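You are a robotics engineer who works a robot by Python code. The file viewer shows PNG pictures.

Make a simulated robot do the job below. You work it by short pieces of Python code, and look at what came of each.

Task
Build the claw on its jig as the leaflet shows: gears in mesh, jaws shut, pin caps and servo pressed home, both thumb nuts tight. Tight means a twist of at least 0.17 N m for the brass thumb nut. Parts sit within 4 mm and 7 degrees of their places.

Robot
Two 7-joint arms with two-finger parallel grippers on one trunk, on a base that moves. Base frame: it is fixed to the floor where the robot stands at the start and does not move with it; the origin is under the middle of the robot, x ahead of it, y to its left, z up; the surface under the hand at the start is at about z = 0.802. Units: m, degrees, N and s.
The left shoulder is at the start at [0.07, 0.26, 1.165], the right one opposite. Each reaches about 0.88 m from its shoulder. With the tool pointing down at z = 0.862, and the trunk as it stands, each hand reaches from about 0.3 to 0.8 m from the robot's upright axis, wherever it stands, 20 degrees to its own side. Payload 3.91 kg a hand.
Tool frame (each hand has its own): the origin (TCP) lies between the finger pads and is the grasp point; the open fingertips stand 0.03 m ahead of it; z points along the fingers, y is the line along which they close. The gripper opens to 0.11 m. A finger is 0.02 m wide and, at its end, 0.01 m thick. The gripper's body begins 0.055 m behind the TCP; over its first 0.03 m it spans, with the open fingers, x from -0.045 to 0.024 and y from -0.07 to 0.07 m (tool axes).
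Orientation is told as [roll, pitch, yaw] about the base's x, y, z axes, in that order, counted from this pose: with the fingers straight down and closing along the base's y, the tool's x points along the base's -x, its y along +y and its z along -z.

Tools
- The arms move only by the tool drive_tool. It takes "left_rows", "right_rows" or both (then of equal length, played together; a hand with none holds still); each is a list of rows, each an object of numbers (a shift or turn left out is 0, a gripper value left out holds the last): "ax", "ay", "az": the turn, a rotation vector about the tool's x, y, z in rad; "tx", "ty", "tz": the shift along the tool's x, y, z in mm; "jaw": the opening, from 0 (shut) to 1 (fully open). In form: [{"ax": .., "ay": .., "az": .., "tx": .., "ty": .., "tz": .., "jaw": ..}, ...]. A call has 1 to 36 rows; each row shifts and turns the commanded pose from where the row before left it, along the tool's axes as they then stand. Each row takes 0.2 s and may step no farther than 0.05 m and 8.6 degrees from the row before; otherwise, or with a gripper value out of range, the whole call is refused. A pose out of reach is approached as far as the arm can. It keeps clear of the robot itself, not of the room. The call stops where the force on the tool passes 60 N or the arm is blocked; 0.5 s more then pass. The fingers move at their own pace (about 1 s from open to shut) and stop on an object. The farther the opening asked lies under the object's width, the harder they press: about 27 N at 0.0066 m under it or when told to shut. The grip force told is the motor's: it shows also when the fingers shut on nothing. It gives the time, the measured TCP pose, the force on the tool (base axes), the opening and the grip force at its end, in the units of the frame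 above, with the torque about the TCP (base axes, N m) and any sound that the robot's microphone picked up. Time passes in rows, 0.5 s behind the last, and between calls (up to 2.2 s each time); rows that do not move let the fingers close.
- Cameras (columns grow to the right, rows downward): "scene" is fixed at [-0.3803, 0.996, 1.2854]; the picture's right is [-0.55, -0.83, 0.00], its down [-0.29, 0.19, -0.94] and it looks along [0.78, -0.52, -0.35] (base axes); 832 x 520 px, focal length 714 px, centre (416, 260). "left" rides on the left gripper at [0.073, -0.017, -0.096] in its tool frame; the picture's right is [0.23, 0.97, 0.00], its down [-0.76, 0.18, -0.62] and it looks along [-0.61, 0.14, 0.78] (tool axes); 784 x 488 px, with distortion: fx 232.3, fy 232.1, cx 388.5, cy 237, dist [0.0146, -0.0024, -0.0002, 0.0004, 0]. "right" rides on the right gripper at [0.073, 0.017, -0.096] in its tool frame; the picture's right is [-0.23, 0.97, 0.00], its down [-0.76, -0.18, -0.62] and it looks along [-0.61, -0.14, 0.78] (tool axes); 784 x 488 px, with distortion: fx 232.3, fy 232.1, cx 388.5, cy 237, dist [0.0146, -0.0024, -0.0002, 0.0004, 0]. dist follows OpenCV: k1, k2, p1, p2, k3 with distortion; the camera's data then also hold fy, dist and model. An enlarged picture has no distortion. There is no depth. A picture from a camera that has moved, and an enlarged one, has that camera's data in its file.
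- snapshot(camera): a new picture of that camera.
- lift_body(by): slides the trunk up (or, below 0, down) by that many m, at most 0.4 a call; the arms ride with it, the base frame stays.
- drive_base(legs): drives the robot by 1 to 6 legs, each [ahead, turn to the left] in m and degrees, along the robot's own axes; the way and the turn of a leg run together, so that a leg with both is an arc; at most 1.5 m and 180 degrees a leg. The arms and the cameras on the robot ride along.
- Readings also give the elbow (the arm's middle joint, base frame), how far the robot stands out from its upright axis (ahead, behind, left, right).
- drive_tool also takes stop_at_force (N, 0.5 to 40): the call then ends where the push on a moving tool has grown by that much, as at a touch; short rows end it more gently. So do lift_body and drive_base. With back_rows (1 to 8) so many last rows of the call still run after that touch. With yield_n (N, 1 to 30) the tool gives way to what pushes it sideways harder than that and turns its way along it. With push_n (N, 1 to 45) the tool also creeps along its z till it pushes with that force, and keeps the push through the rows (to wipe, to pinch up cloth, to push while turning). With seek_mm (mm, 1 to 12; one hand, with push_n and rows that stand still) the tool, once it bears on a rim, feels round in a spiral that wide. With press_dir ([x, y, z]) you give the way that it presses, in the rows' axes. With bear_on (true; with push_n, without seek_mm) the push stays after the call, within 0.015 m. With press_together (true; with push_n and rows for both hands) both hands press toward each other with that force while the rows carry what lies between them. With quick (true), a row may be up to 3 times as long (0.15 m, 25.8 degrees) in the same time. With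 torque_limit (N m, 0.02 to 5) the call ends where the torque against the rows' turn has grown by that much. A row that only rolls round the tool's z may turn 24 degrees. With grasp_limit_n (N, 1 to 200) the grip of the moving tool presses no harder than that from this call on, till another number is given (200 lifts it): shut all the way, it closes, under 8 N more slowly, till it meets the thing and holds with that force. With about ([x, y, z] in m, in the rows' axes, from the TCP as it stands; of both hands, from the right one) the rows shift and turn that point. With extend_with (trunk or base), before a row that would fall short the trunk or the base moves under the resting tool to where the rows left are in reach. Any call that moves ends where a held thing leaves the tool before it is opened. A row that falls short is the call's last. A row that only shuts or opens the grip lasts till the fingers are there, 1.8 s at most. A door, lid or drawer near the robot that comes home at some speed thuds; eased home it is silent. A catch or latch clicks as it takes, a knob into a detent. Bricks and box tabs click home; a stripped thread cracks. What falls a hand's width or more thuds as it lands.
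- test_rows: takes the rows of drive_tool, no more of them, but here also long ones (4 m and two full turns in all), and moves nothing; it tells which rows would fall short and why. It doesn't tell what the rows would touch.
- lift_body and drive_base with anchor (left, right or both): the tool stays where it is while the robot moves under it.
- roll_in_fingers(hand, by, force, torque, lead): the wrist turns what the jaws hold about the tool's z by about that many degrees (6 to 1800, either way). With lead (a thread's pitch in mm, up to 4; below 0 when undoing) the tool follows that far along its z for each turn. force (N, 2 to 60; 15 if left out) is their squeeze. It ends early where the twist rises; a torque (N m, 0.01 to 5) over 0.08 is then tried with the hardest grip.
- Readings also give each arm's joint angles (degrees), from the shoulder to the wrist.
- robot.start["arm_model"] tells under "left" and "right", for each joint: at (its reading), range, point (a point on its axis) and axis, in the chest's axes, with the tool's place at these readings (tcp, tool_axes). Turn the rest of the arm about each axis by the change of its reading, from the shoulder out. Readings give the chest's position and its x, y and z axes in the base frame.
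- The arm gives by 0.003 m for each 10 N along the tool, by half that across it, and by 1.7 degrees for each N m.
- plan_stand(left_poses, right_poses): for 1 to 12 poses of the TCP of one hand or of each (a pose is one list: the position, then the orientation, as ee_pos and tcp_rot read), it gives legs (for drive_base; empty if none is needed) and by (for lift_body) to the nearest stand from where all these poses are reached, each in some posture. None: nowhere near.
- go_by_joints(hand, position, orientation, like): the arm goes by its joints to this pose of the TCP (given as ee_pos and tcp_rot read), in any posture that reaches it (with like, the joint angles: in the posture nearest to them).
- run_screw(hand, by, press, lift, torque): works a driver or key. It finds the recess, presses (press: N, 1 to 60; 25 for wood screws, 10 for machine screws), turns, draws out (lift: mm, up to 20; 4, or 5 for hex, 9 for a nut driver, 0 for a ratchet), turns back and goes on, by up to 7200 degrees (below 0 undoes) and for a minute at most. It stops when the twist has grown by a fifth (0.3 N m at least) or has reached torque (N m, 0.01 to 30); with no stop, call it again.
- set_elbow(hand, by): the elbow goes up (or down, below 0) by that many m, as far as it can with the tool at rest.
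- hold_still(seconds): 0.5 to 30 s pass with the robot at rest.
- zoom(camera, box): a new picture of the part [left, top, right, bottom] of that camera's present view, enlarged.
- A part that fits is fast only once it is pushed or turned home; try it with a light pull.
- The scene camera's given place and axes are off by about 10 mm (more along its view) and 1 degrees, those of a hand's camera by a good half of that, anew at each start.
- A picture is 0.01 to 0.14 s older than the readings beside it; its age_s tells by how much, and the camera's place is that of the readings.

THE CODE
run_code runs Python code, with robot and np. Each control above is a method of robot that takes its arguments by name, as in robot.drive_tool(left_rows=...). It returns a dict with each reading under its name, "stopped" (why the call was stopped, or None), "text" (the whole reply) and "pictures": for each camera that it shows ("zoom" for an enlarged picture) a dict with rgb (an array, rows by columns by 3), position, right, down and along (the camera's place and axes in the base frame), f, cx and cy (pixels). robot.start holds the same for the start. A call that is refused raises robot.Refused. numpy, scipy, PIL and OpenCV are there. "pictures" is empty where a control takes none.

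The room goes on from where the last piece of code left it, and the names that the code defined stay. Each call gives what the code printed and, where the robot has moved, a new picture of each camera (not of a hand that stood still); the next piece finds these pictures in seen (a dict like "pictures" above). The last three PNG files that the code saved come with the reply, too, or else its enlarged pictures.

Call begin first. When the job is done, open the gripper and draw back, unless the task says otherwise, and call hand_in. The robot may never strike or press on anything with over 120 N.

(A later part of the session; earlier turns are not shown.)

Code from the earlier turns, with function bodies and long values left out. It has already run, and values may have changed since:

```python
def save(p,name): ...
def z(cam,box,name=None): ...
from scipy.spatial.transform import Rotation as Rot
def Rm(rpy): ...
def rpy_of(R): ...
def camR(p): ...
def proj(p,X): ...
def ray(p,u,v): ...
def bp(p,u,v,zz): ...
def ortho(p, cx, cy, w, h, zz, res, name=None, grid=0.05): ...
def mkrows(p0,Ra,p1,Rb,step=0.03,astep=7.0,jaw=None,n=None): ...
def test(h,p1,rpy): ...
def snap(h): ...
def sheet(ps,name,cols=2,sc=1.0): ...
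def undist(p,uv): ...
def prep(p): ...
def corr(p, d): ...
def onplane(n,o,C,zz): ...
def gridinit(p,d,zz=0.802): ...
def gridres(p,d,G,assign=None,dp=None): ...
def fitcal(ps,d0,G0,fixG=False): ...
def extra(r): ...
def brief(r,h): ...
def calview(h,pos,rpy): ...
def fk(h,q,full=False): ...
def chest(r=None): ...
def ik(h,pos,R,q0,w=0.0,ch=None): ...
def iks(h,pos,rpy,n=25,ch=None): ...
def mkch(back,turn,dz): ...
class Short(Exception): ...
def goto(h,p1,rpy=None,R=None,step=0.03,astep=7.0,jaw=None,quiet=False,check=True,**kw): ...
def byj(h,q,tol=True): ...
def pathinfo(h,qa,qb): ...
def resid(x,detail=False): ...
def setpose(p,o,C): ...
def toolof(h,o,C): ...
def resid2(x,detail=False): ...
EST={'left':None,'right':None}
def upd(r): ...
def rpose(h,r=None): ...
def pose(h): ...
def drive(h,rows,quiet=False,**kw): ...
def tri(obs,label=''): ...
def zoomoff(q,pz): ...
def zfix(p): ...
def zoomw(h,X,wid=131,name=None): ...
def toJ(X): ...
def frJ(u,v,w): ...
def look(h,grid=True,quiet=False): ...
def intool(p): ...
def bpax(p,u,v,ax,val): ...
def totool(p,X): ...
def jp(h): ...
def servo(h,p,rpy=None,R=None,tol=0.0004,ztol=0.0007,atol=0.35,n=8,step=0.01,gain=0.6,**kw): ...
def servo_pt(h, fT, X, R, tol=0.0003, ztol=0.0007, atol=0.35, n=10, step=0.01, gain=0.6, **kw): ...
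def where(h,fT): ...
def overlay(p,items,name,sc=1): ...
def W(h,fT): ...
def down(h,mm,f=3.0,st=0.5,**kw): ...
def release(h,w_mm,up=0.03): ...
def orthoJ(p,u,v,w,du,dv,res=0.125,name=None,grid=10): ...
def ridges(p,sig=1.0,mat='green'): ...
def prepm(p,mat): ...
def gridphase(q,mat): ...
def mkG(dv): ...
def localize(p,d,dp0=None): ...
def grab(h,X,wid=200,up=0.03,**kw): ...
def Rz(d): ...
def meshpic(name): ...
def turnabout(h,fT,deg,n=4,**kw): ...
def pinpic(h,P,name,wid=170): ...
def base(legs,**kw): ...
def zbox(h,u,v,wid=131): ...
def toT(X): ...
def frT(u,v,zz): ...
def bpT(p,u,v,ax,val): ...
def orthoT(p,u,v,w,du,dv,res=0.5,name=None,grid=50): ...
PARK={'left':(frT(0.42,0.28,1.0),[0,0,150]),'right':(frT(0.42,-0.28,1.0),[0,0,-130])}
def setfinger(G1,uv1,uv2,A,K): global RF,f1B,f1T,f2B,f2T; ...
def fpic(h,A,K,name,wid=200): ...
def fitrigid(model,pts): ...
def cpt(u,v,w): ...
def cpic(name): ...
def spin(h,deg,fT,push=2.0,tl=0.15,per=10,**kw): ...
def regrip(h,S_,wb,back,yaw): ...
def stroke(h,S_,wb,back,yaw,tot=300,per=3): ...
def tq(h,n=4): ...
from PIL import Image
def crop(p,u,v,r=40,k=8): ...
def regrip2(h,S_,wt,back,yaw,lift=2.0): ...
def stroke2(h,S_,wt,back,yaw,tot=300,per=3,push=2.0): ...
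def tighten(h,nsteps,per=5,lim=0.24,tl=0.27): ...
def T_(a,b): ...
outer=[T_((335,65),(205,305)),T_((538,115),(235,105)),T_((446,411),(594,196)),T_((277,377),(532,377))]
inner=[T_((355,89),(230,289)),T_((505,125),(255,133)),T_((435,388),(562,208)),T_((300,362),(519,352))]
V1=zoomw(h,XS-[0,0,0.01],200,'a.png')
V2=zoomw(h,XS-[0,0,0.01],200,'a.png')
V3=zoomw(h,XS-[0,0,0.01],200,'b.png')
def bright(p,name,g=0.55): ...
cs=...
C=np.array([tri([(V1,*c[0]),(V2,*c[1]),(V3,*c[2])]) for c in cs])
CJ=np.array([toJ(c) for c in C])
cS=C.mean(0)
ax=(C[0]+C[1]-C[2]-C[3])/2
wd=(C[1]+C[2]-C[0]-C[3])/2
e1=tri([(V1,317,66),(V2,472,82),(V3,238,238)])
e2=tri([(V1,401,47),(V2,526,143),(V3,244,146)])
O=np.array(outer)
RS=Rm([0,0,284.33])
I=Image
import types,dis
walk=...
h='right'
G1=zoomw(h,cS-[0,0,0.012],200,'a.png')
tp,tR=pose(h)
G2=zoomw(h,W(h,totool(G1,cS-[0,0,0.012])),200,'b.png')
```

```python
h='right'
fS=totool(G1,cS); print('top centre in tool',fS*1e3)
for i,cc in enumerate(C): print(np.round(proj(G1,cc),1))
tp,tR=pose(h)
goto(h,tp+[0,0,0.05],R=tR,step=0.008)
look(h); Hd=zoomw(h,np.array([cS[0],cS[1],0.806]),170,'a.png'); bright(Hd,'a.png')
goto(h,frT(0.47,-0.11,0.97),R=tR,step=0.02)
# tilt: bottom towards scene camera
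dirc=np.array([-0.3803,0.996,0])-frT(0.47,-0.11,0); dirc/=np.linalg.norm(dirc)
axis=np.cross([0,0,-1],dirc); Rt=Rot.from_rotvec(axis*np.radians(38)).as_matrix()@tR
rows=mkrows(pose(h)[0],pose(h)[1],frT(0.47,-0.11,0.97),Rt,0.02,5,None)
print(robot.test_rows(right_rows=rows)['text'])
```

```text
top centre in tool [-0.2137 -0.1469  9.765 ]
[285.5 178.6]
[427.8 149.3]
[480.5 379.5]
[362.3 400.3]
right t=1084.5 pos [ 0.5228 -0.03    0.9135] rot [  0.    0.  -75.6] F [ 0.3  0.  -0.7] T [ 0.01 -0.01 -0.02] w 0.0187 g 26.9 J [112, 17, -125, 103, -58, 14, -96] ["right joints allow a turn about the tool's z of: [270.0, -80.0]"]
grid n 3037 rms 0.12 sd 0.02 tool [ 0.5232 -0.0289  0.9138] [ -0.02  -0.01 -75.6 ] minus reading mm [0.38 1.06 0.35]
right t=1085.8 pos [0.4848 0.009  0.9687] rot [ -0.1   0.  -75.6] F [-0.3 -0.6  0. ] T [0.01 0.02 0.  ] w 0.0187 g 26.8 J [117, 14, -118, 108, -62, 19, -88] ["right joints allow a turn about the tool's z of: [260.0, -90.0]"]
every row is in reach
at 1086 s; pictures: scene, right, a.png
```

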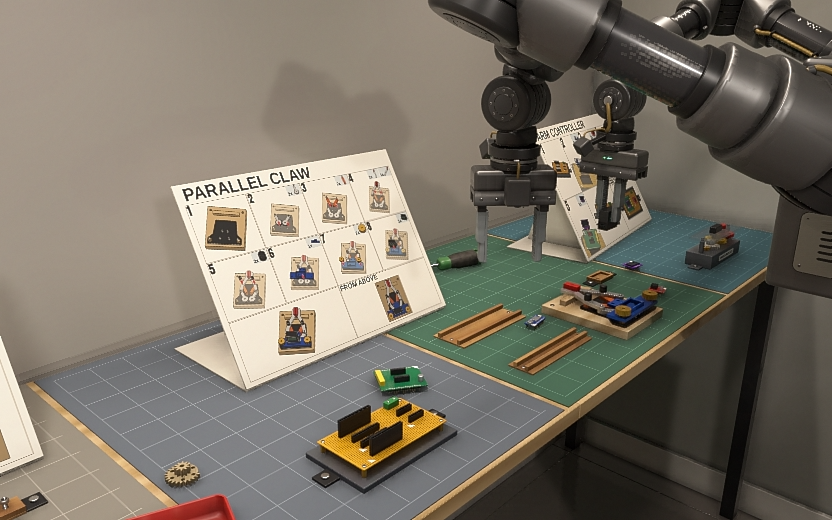

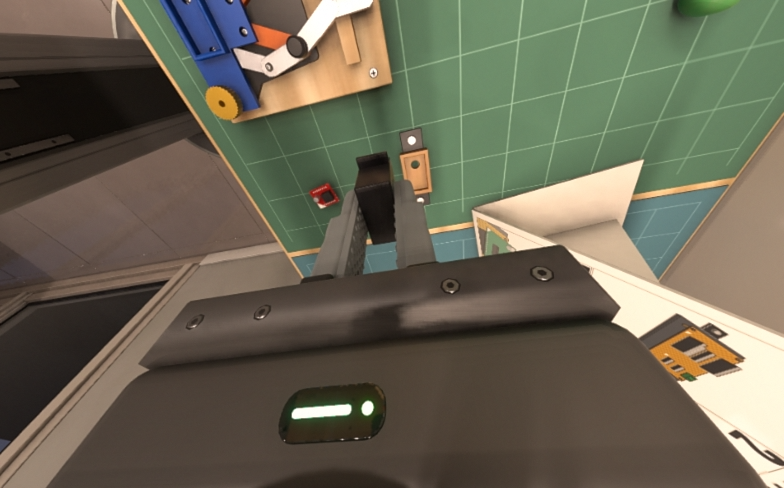

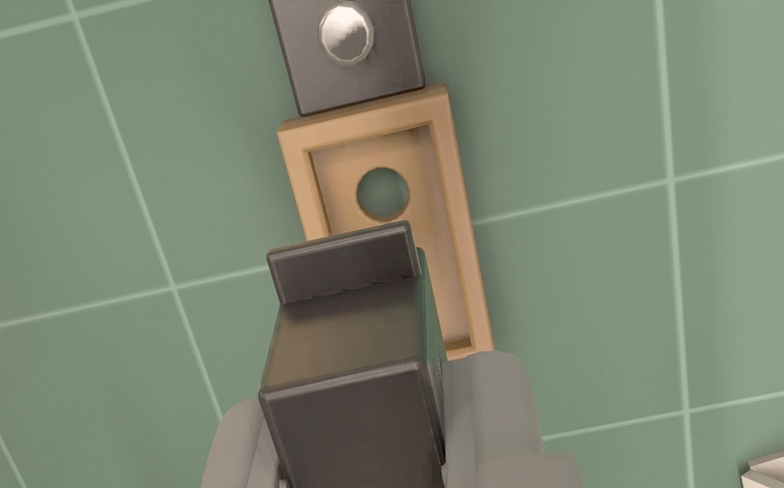

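```python
h='right'
goto(h,frT(0.47,-0.11,0.97),R=Rt,step=0.02,astep=5)
sc=robot.snapshot(camera='scene')['pictures']['scene']
tp,tR=rpose(h); u,v=proj(sc,tp+tR@np.array([0,0,0.035])) if 'f' in sc else (600,210); print(u,v)
c=z('scene',[u-35,v-25,u+35,v+25],'a.png'); bright(c,'a.png')
goto(h,frT(0.47,-0.11,0.97),R=RS,step=0.02,astep=5)
```

```text
right t=1088.1 pos [0.4811 0.0081 0.9693] rot [-19.2  33.7 -81.3] F [ 0.1 -0.7 -0.7] T [-0.01  0.    0.01] w 0.0187 g 27.2 J [105, 33, -112, 103, -44, 36, -100] ["right joints allow a turn about the tool's z of: [280.0, -80.0]"]
606.5375653190811 196.06466569045145
right t=1090.2 pos [0.4814 0.0101 0.9707] rot [  0.    0.  -75.7] F [-0.5 -0.1 -0.6] T [-0.01  0.02  0.01] w 0.0187 g 27.0 J [118, 14, -118, 108, -61, 20, -87] ["right joints allow a turn about the tool's z of: [260.0, -90.0]"]
at 1090 s; pictures: scene, a.png
```

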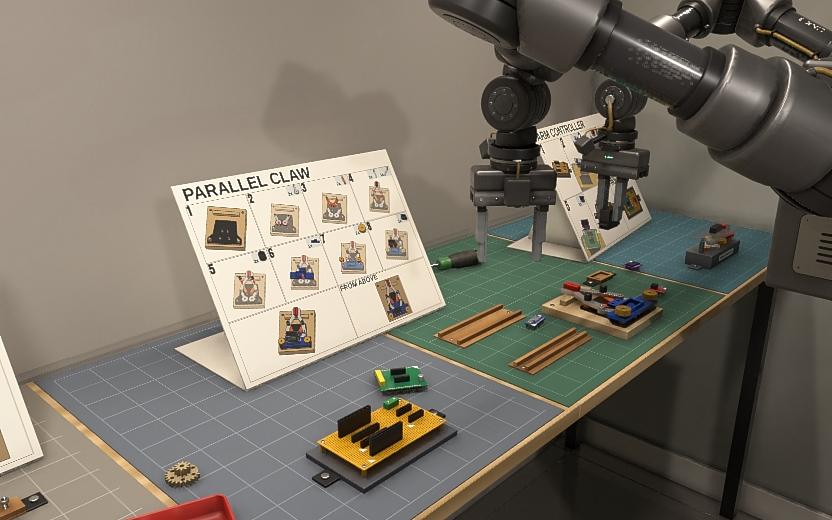

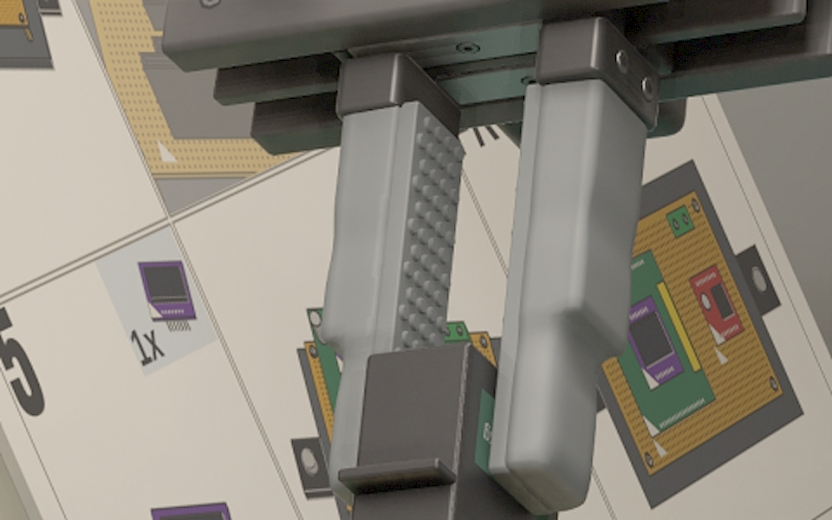

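```python
h='right'
goto(h,frT(0.47,-0.11,0.97),R=Rt,step=0.02,astep=5)
c=z('scene',[u-25,v+5,u+35,v+45],'a.png'); bright(c,'a.png')
goto(h,frT(0.47,-0.11,0.97),R=RS,step=0.02,astep=5)
```

```text
right t=1092.4 pos [0.4846 0.006  0.9722] rot [-18.9  33.1 -81.2] F [ 0.3 -0.3 -1.1] T [ 0.01  0.01 -0.02] w 0.0187 g 26.3 J [106, 33, -113, 102, -43, 36, -100] ["right joints allow a turn about the tool's z of: [280.0, -80.0]"]
right t=1094.4 pos [0.481  0.0106 0.9685] rot [ -0.4  -0.2 -75.8] F [-0.2  0.  -0.9] T [-0.02  0.02  0.01] w 0.0187 g 27.5 J [117, 13, -118, 108, -62, 19, -87] ["right joints allow a turn about the tool's z of: [260.0, -90.0]"]
at 1094 s; pictures: scene, right, a.png
```

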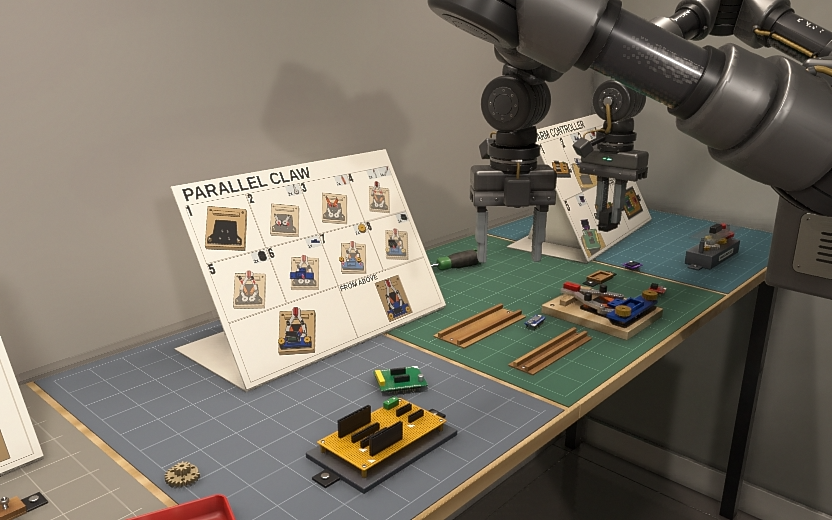

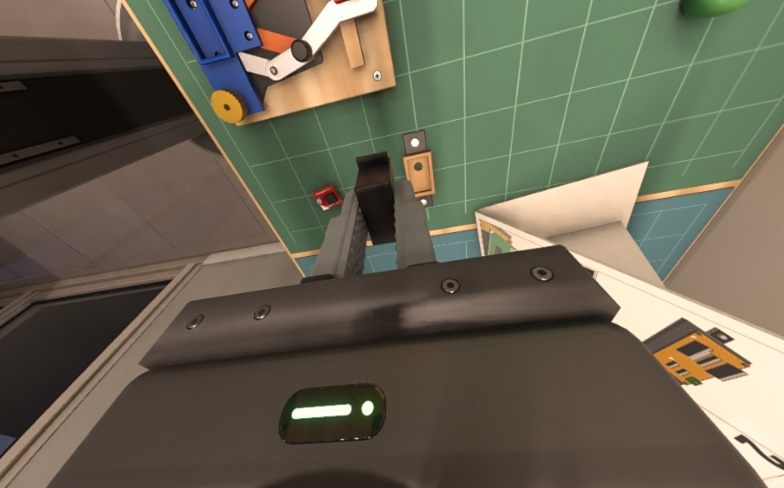

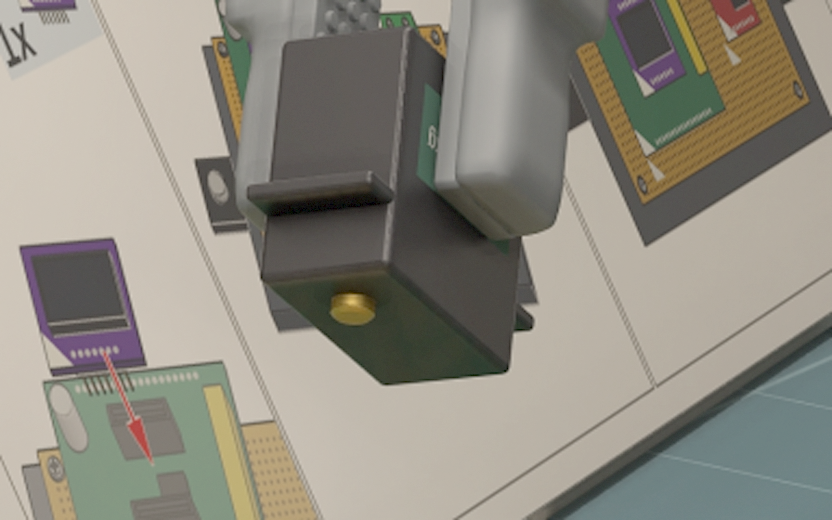

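```python
h='right'
q=[bp(G1,*px,cS[2]) for px in ((289,180),(433,149),(363,401))]
print(np.round([toJ(x) for x in q],2))
a_=q[0]-q[2]; w_=q[1]-q[0]; print(np.degrees(np.arctan2(a_[1],a_[0])),np.degrees(np.arctan2(w_[1],w_[0])),np.linalg.norm(a_),np.linalg.norm(w_))
cen=(q[1]+q[2])/2; print(toJ(cen),totool(G1,cen)*1e3)
fB=totool(G1,cen-[0,0,0.036]); fB[1]=(fB[1]+0.0)/2; print('fB',fB*1e3)
PK=(0.38,5.3)
RP=Rz(-0.7)@G1['tool'][1]
look(h)
goto(h,frJ(*PK,130),R=RP,step=0.02)
look(h)
servo_pt(h,fB,frJ(*PK,55),RP,tol=0.0005,ztol=0.001,n=4,step=0.008)
a=zoomw(h,W(h,fB),200,'a.png'); bright(a,'a.png'); b=z('scene',[580,260,690,329],'b.png')
```

```text
[[ 135.48 -140.75   40.24]
 [ 155.18 -140.48   40.24]
 [ 135.35 -180.23   40.24]]
104.07958957282409 15.062241148719474 0.03947392134244751 0.019701149067597616
[ 145.2661 -160.3526   40.238 ] [-0.3475  0.2732  9.7646]
fB [-0.3184  0.1552 45.7646]
grid n 2827 rms 0.12 sd 0.03 tool [0.4816 0.0105 0.969 ] [ -0.38  -0.09 -75.77] minus reading mm [ 0.6  -0.1   0.46]
right t=1096.6 pos [0.3412 0.0947 0.9326] rot [ -0.2   0.3 -76.3] F [ 0.4  0.2 -0.5] T [-0.01  0.01  0.  ] w 0.0187 g 26.6 J [113, -4, -110, 118, -60, 11, -59] ["right joints allow a turn about the tool's z of: [230.0, -110.0]"]
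grid n 2794 rms 0.12 sd 0.02 tool [0.3422 0.095  0.9326] [ -0.11   0.18 -76.33] minus reading mm [ 1.01  0.3  -0.02]
servo_pt 3 err mm(J) [ 0.26 -0.37 -0.01] deg [ 0.01 -0.26  0.  ] F [0.5, 0.5, -1.1]
at 1099 s; pictures: scene, right, a.png, b.png
```

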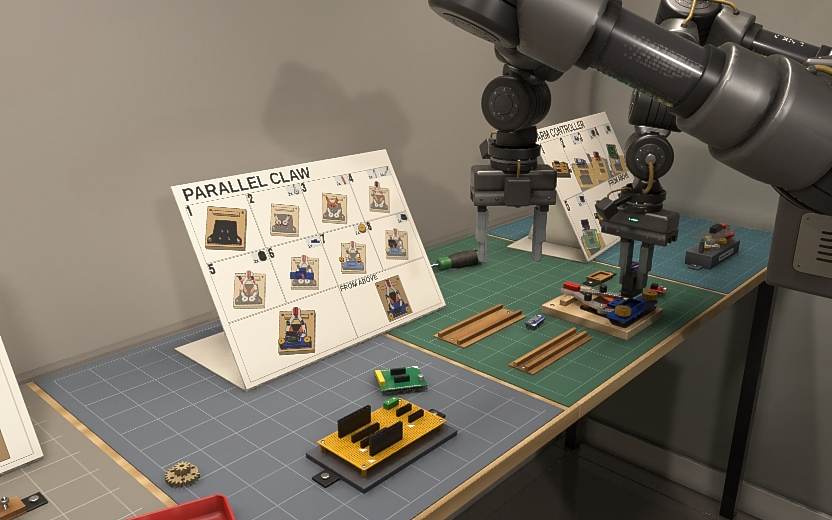

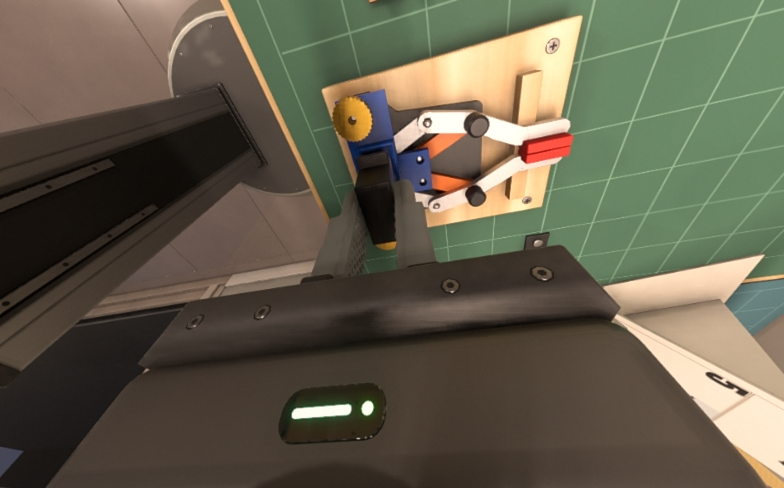

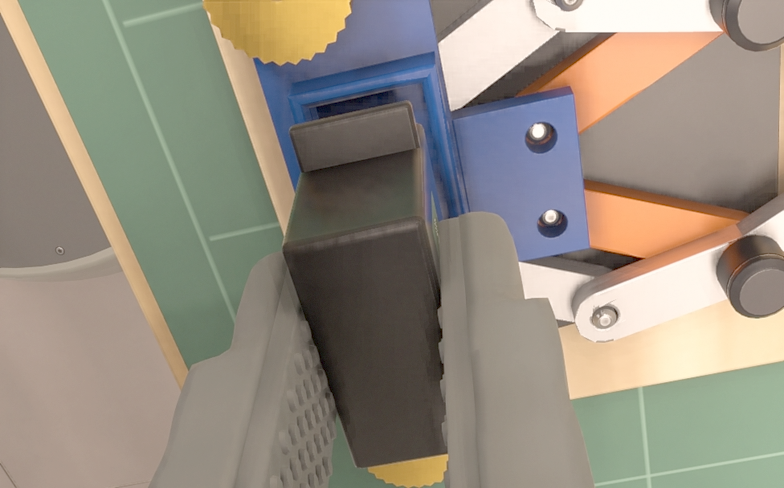

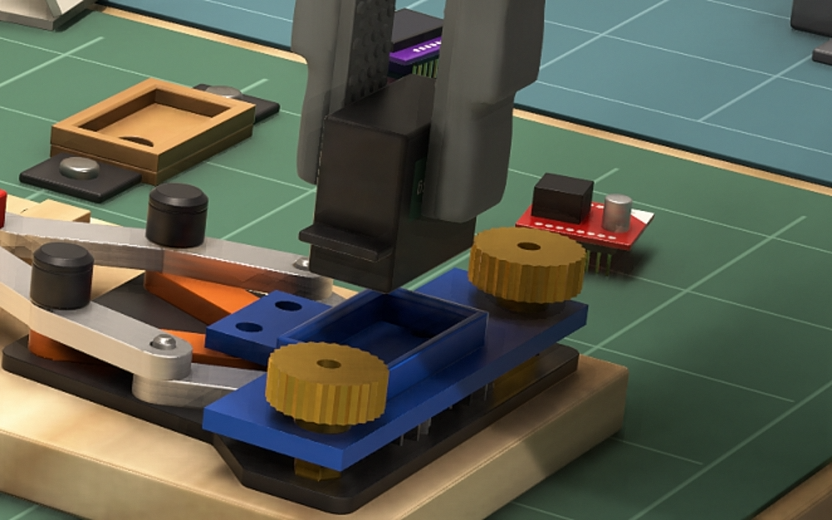

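```python
h='right'
print([np.round(proj(a,frJ(*o)),1) for o in outer[:2]], np.round(proj(a,W(h,totool(G1,q[0]))),1), np.round(proj(a,W(h,totool(G1,q[1]))),1))
servo_pt(h,fB,frJ(*PK,41.8),RP,tol=0.00025,ztol=0.0006,n=10,step=0.003)
r=down(h,11,f=4.0,st=0.5); print(where(h,fB), rpy_of(EST[h][1]))
a=zoomw(h,W(h,fB),200,'a.png'); bright(a,'a.png'); b=z('scene',[580,260,690,329],'b.png')
```

```text
[array([288.6,  97.7]), array([435.8,  65.7])] [281.7 248.6] [425.1 217.7]
servo_pt 2 err mm(J) [-0.19  0.16 -0.43] deg [-0.02 -0.17  0.01] F [0.6, 0.3, -0.4]
right t=1105.9 pos [0.3424 0.0951 0.8789] rot [  0.1  -0.1 -76.4] F [3.1 0.3 1. ] T [-0.04  0.04 -0.02] w 0.0187 g 27.0 J [107, -7, -115, 115, -59, 4, -60] ["right joints allow a turn about the tool's z of: [230.0, -110.0]", 'heard: snap', "stopped in row 21 (right hand): the force on the tool changed by as much as was asked; the commanded pose now lies on the row's line, as far along as the tool got"]
[ 0.34  5.3  32.05] [  0.1174  -0.1994 -76.4294]
at 1106 s; pictures: scene, right, a.png, b.png
```

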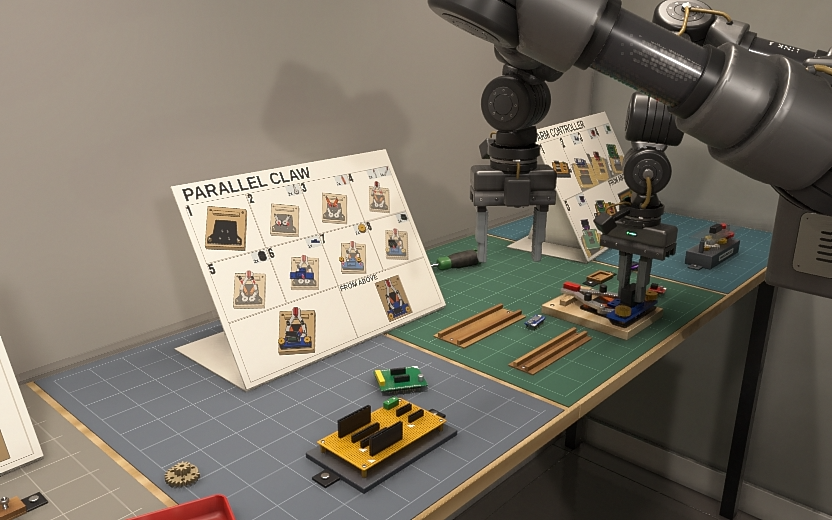

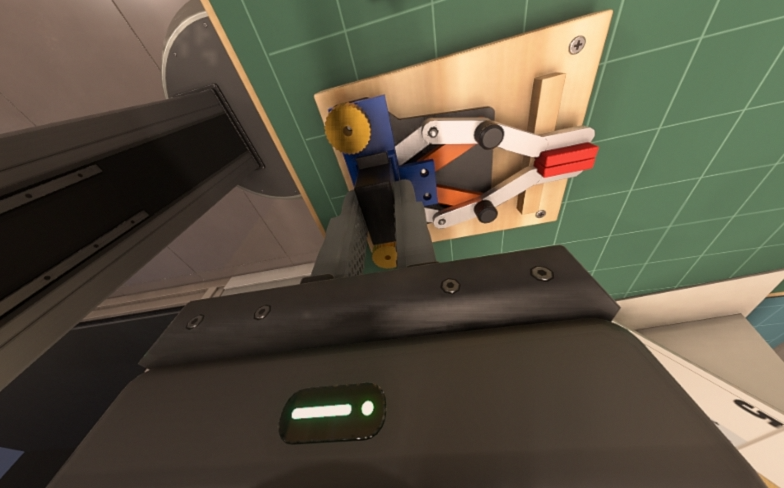

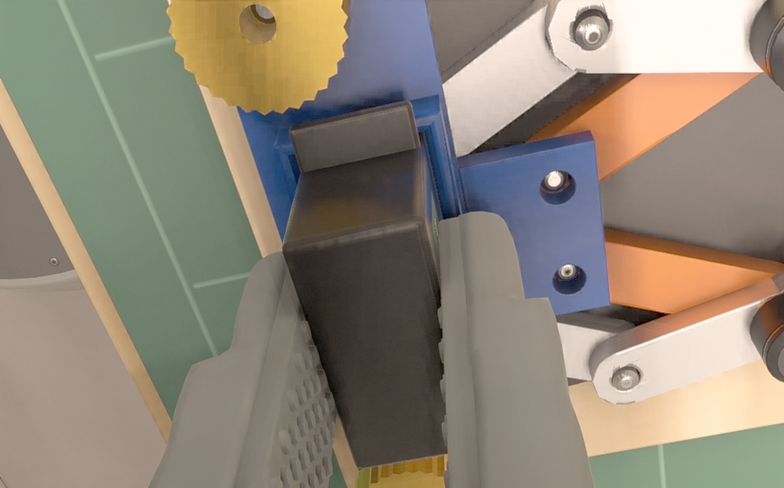

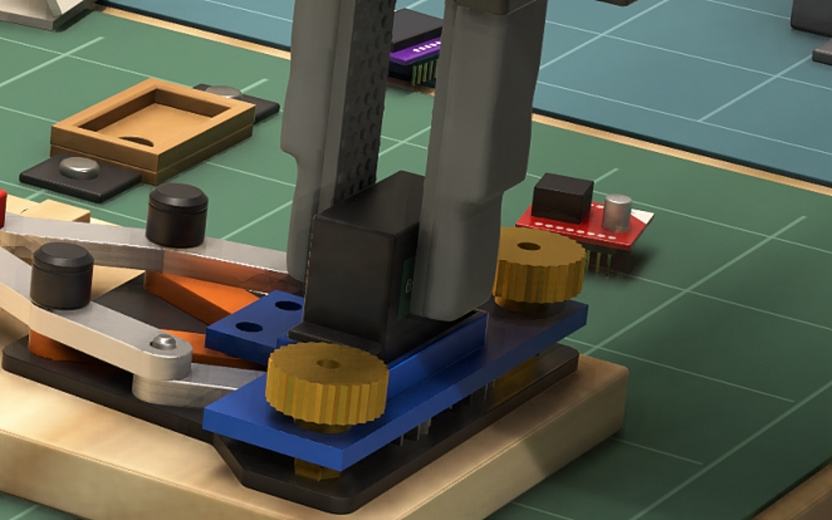

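```python
h='right'
r=down(h,6,f=15.0,st=0.4); print(where(h,fB), rpy_of(EST[h][1]))
r=drive(h,[{}]*8,push_n=22); look(h,quiet=True); print(where(h,fB))
a=zoomw(h,W(h,fB),200,'a.png'); bright(a,'a.png'); print(np.round(proj(a,W(h,totool(G1,q[0]))),1), np.round(proj(a,W(h,totool(G1,q[1]))),1))
b=z('scene',[580,260,690,329],'b.png')
```

```text
right t=1109.3 pos [0.3424 0.0951 0.8789] rot [  0.2  -0.1 -76.4] F [ 3.5  0.5 14. ] T [-0.06  0.05 -0.04] w 0.0187 g 26.9 J [107, -6, -115, 115, -59, 4, -60] ["right joints allow a turn about the tool's z of: [230.0, -110.0]"]
[ 0.34  5.31 32.03] [  0.1292  -0.1558 -76.4182]
right t=1111.1 pos [0.3424 0.0951 0.8789] rot [  0.2  -0.1 -76.4] F [ 3.5 -0.8 21.5] T [-0.09  0.08 -0.05] w 0.0187 g 27.3 J [107, -6, -115, 115, -59, 4, -60] ["right joints allow a turn about the tool's z of: [230.0, -110.0]"]
[ 0.37  5.31 32.  ]
[281.7 248.6] [425.1 217.7]
at 1111 s; pictures: scene, a.png, b.png
```

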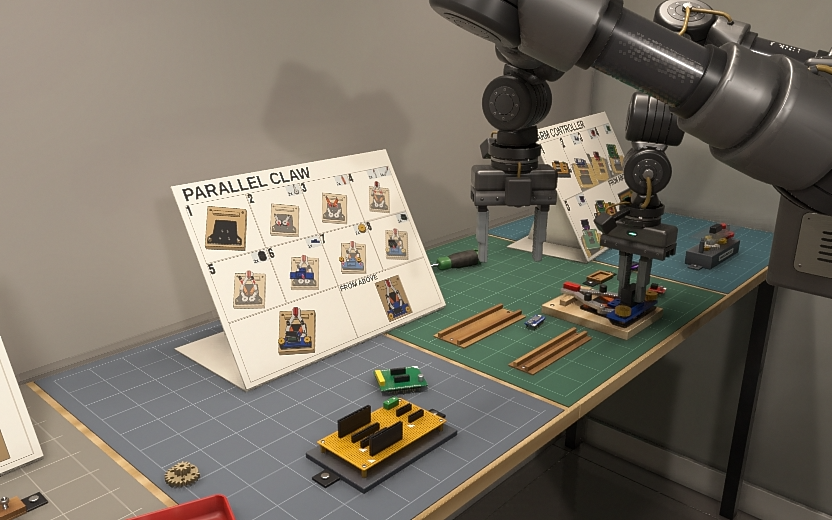

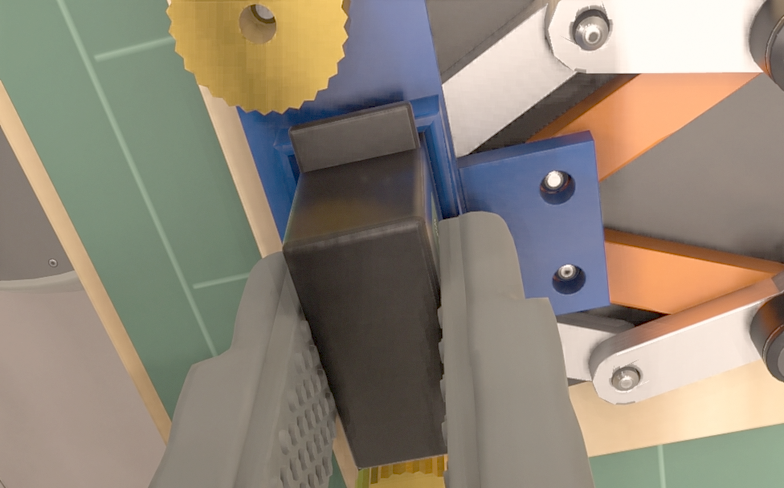

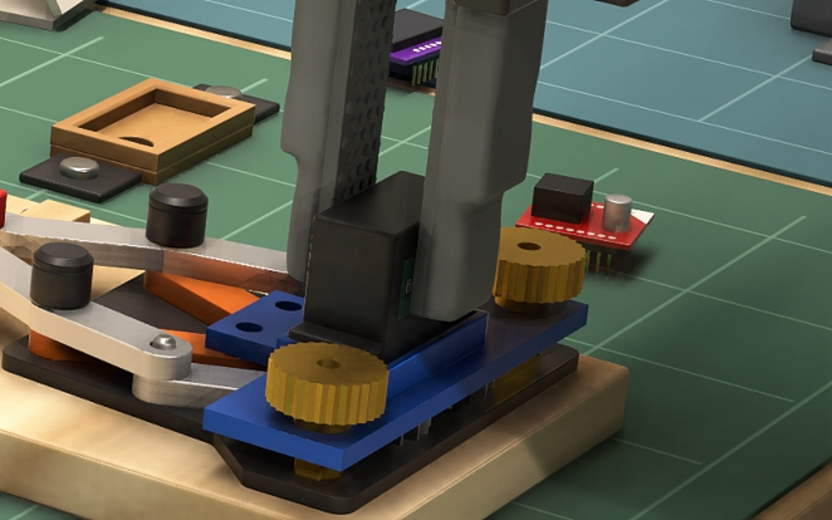

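```python
h='right'
for k in range(24):
    r=upd(robot.hold_still(seconds=0.5)); fz=r[h+'_mean force'][2]
    print(k,r[h+'_mean force'],r[h+'_ee_pos'][2],[x for x in extra(r) if 'joints allow' not in x])
    if fz<-2.6: break
    st=max(0.3,min(2.0,(fz+2.0)*0.2))
    r=drive(h,[dict(tz=-st)],quiet=True)
    if 'heard' in r['text']: print(extra(r)); break
look(h,quiet=True); print(where(h,fB))
```

```text
0 [2.55, 0.07, 20.79] 0.8789 []
1 [4.01, -0.83, 16.26] 0.8789 []
2 [1.91, 0.95, 10.05] 0.8789 []
3 [1.39, 1.42, 5.02] 0.8789 []
4 [1.09, 1.97, -0.08] 0.8789 []
5 [1.56, 2.39, 0.31] 0.8789 []
6 [1.45, 2.02, 0.31] 0.8789 []
7 [1.71, 2.45, -2.25] 0.8789 []
8 [1.38, 2.1, -2.38] 0.8789 []
9 [1.25, 2.1, -2.09] 0.8789 []
10 [1.18, 2.78, -4.53] 0.8789 []
[ 0.31  5.3  32.02]
at 1120 s; pictures: scene
```

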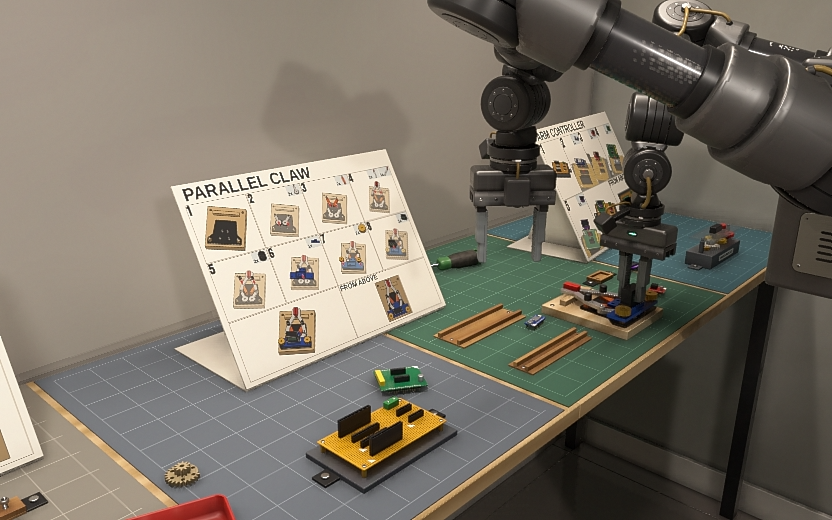

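```python
h='right'
r=drive(h,[dict(tz=0.7)]*6); 
r=drive(h,[dict(tz=-0.9)]*3)
drive(h,[dict(jaw=34/110)],quiet=True); look(h,quiet=True)
tp,tR=pose(h); goto(h,tp+[0,0,0.04],R=tR,step=0.004)
goto(h,frJ(45,0,150),rpy=[0,0,284.3],step=0.015,jaw=0.9)
look(h); F1=zoomw(h,frJ(55,0,35),300,'a.png')
goto(h,frJ(85,0,125),rpy=[0,0,194.3],step=0.015,astep=7)
look(h); F2=zoomw(h,frJ(110,0,38),150,'b.png')
c=z('scene',[545,262,675,343],'c.png')
```

```text
right t=1121.5 pos [0.3423 0.0951 0.8789] rot [  0.1  -0.1 -76.5] F [3.4 0.8 8. ] T [ 0.    0.04 -0.03] w 0.0187 g 26.9 J [107, -6, -115, 115, -59, 4, -60] ["right joints allow a turn about the tool's z of: [230.0, -110.0]"]
right t=1122.3 pos [0.3423 0.0951 0.8789] rot [  0.1  -0.1 -76.5] F [ 1.3  2.4 -2.3] T [ 0.    0.01 -0.03] w 0.0187 g 27.3 J [107, -6, -115, 115, -59, 4, -60] ["right joints allow a turn about the tool's z of: [230.0, -110.0]"]
right t=1125.8 pos [0.3411 0.0957 0.9195] rot [  0.2  -0.1 -76.4] F [ 0.6 -0.4 -0.3] T [ 0.04 -0.03 -0.01] w 0.0336 g 0.0 J [112, -5, -111, 117, -60, 9, -59] ["right joints allow a turn about the tool's z of: [230.0, -110.0]"]
right t=1127.0 pos [0.3894 0.1    0.9536] rot [ -0.1   0.1 -75.8] F [ 0.9  0.7 -1. ] T [0.02 0.03 0.04] w 0.0985 g 0.1 J [115, -1, -111, 110, -61, 16, -69] ["right joints allow a turn about the tool's z of: [240.0, -110.0]"]
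grid n 3157 rms 0.13 sd 0.02 tool [0.3885 0.0999 0.9534] [ -0.11  -0.02 -75.8 ] minus reading mm [-0.86 -0.14 -0.22]
right t=1130.0 pos [0.4254 0.1135 0.9258] rot [  -0.1   -0.3 -165.4] F [-1.2  0.1 -0.2] T [ 0.    0.01 -0.04] w 0.0985 g 0.1 J [106, -1, -107, 100, -70, 13, 10] ["right joints allow a turn about the tool's z of: [160.0, -190.0]"]
grid n 3144 rms 0.11 sd 0.02 tool [0.4262 0.1124 0.9266] [  -0.04   -0.28 -165.43] minus reading mm [ 0.81 -1.11  0.8 ]
at 1130 s; pictures: scene, right, a.png, b.png, c.png
```

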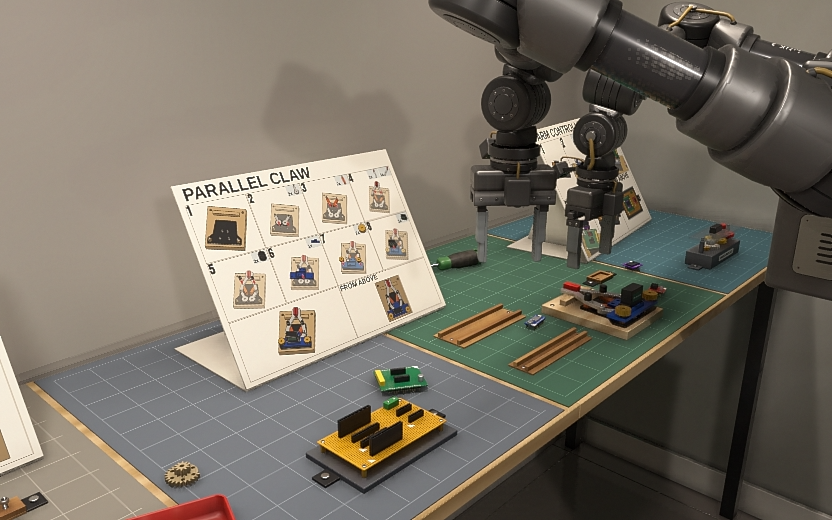

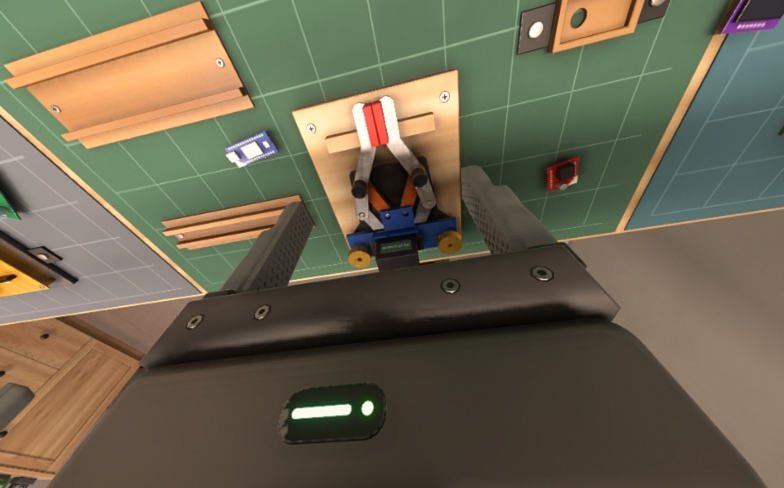

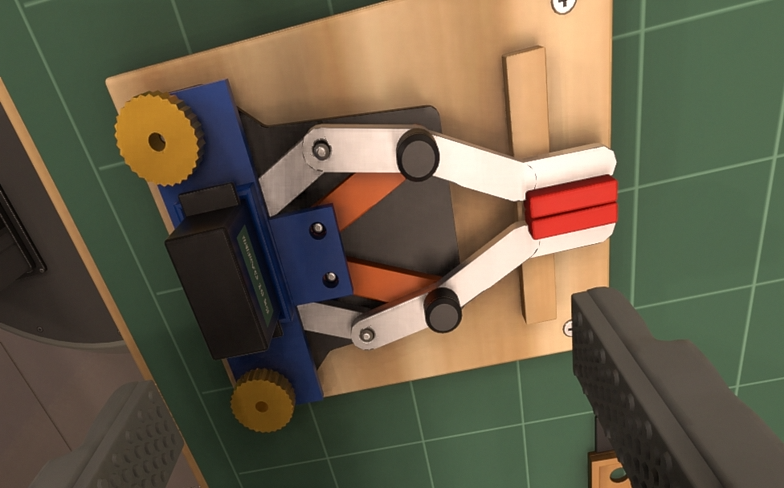

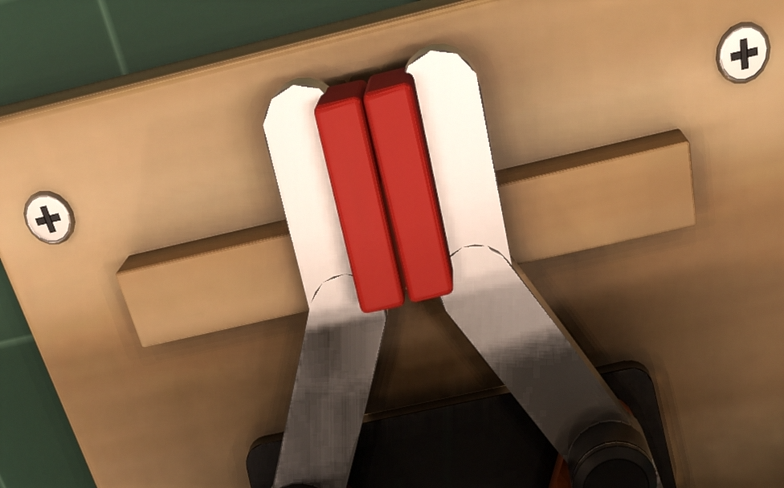

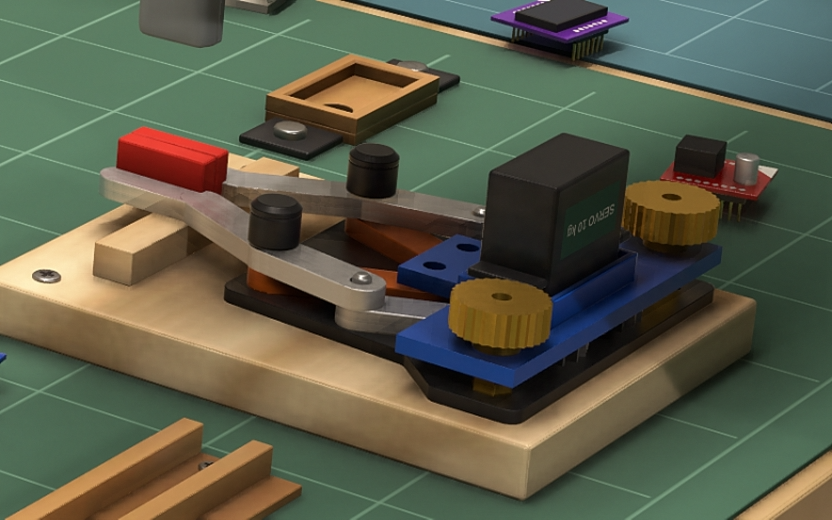

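```python
print('split far',toJ(tri([(F1,617,203),(F2,364,95)])))
print('split near',toJ(tri([(F1,532,220),(F2,405,302)])))
h='right'
tp,tR=pose(h); goto(h,tp+[0,0,0.07],R=tR,step=0.02)
goto(h,PARK['right'][0],rpy=PARK['right'][1],step=0.03,astep=7,jaw=1.0)
drive('left',[dict(jaw=1.0)])
robot.hold_still(seconds=3)
sc=robot.snapshot(camera='scene')['pictures']['scene']['rgb']; s0=robot.start['pictures']['scene']['rgb']
o=Image.new('RGB',(832,1040)); o.paste(Image.fromarray(s0.astype(np.uint8)),(0,0)); o.paste(Image.fromarray(sc.astype(np.uint8)),(0,520)); o.save('a.png')
c=z('scene',[555,268,665,337],'b.png')
c=z('scene',[362,268,428,328],'c.png')
```

```text
[0.4696 0.1211 0.8433] err px [0.3 0.7]
split far [129.6912  -1.2023  40.8162]
 [0.4429 0.1151 0.8434] err px [0.3 0.6]
split near [102.3445  -0.4588  40.9392]
right t=1131.5 pos [0.4262 0.1125 0.998 ] rot [  -0.2   -0.2 -165.5] F [-0.8 -0.4  0.4] T [-0.03 -0.01 -0.01] w 0.0985 g 0.0 J [115, 0, -106, 100, -69, 22, 11] ["right joints allow a turn about the tool's z of: [160.0, -200.0]"]
right t=1133.9 pos [ 0.4737 -0.1696  0.9975] rot [   0.3    0.3 -129.9] F [-1.  -0.2 -0.6] T [ 0.03 -0.04  0.02] w 0.1095 g 0.0 J [123, 42, -117, 126, -72, 17, -44] ["right joints allow a turn about the tool's z of: [210.0, -120.0]"]
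left t=1134.7 pos [0.3379 0.3723 0.9991] rot [  0.4   0.  150.1] F [ 0.8 -0.6 -0.8] T [ 0.02  0.   -0.02] w 0.1098 g 0.0 J [123, 40, -118, 125, -71, 18, -53] ["left joints allow a turn about the tool's z of: [120.0, -220.0]"]
at 1138 s; pictures: scene, right, left, a.png, b.png, c.png
```

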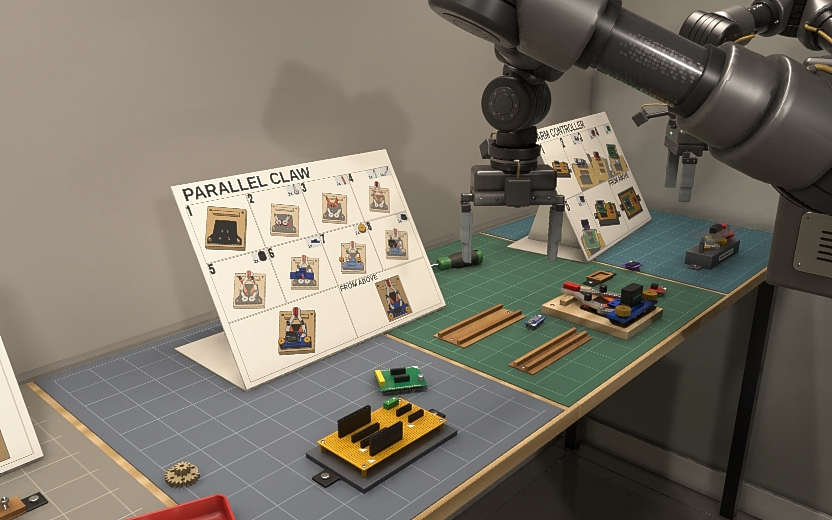

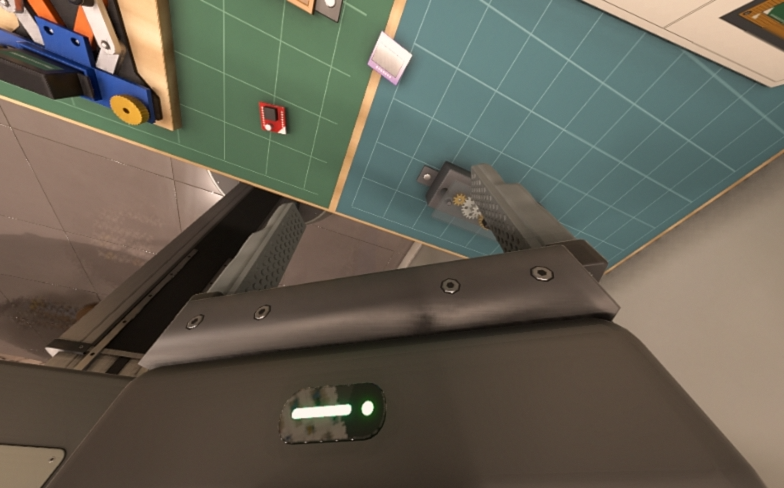

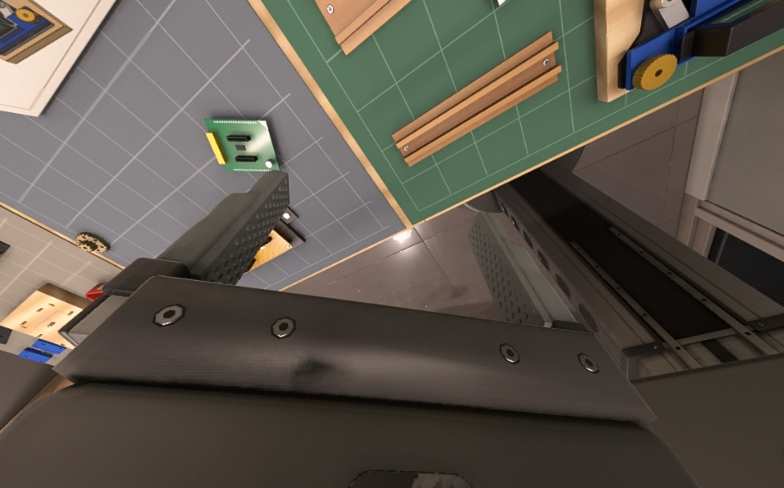

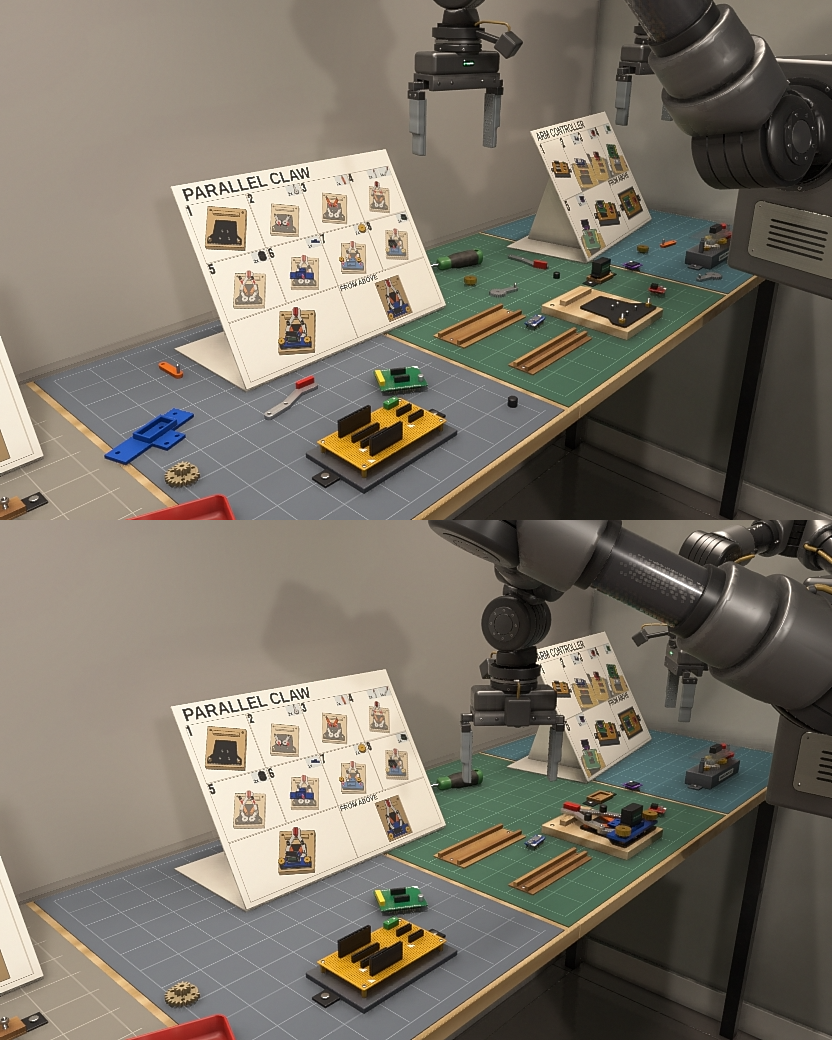

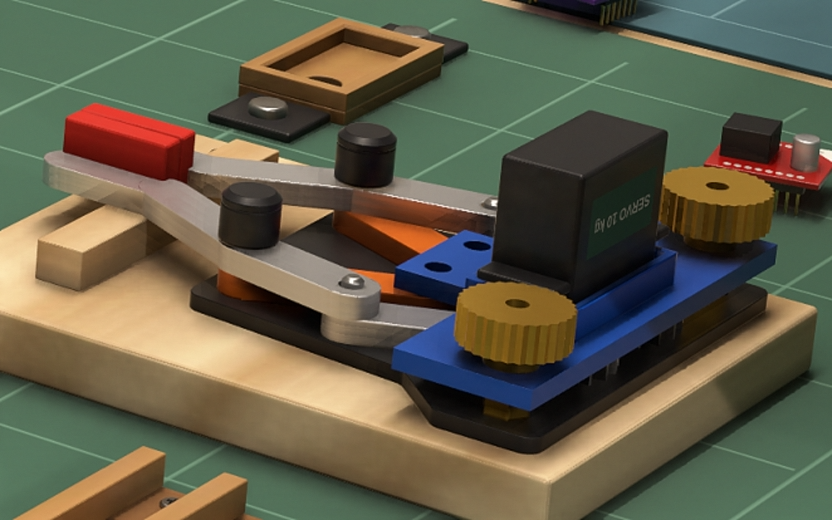

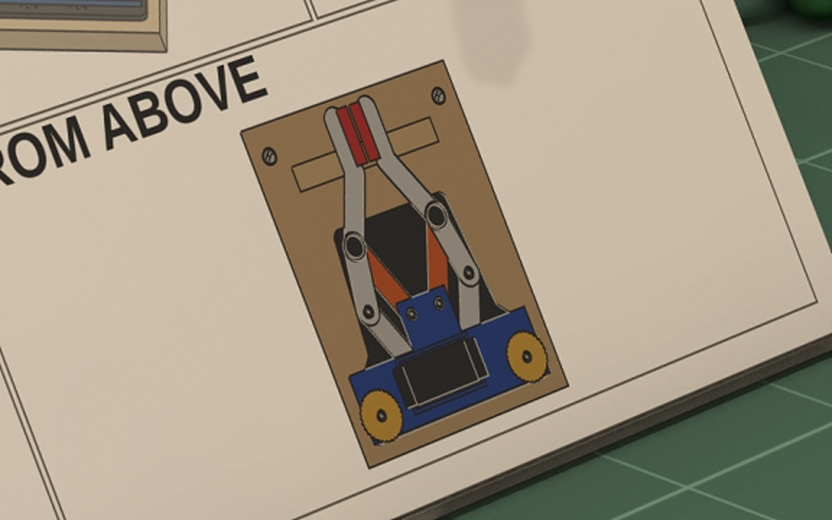

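Request:
hand_in()

```text
Handed in.
```

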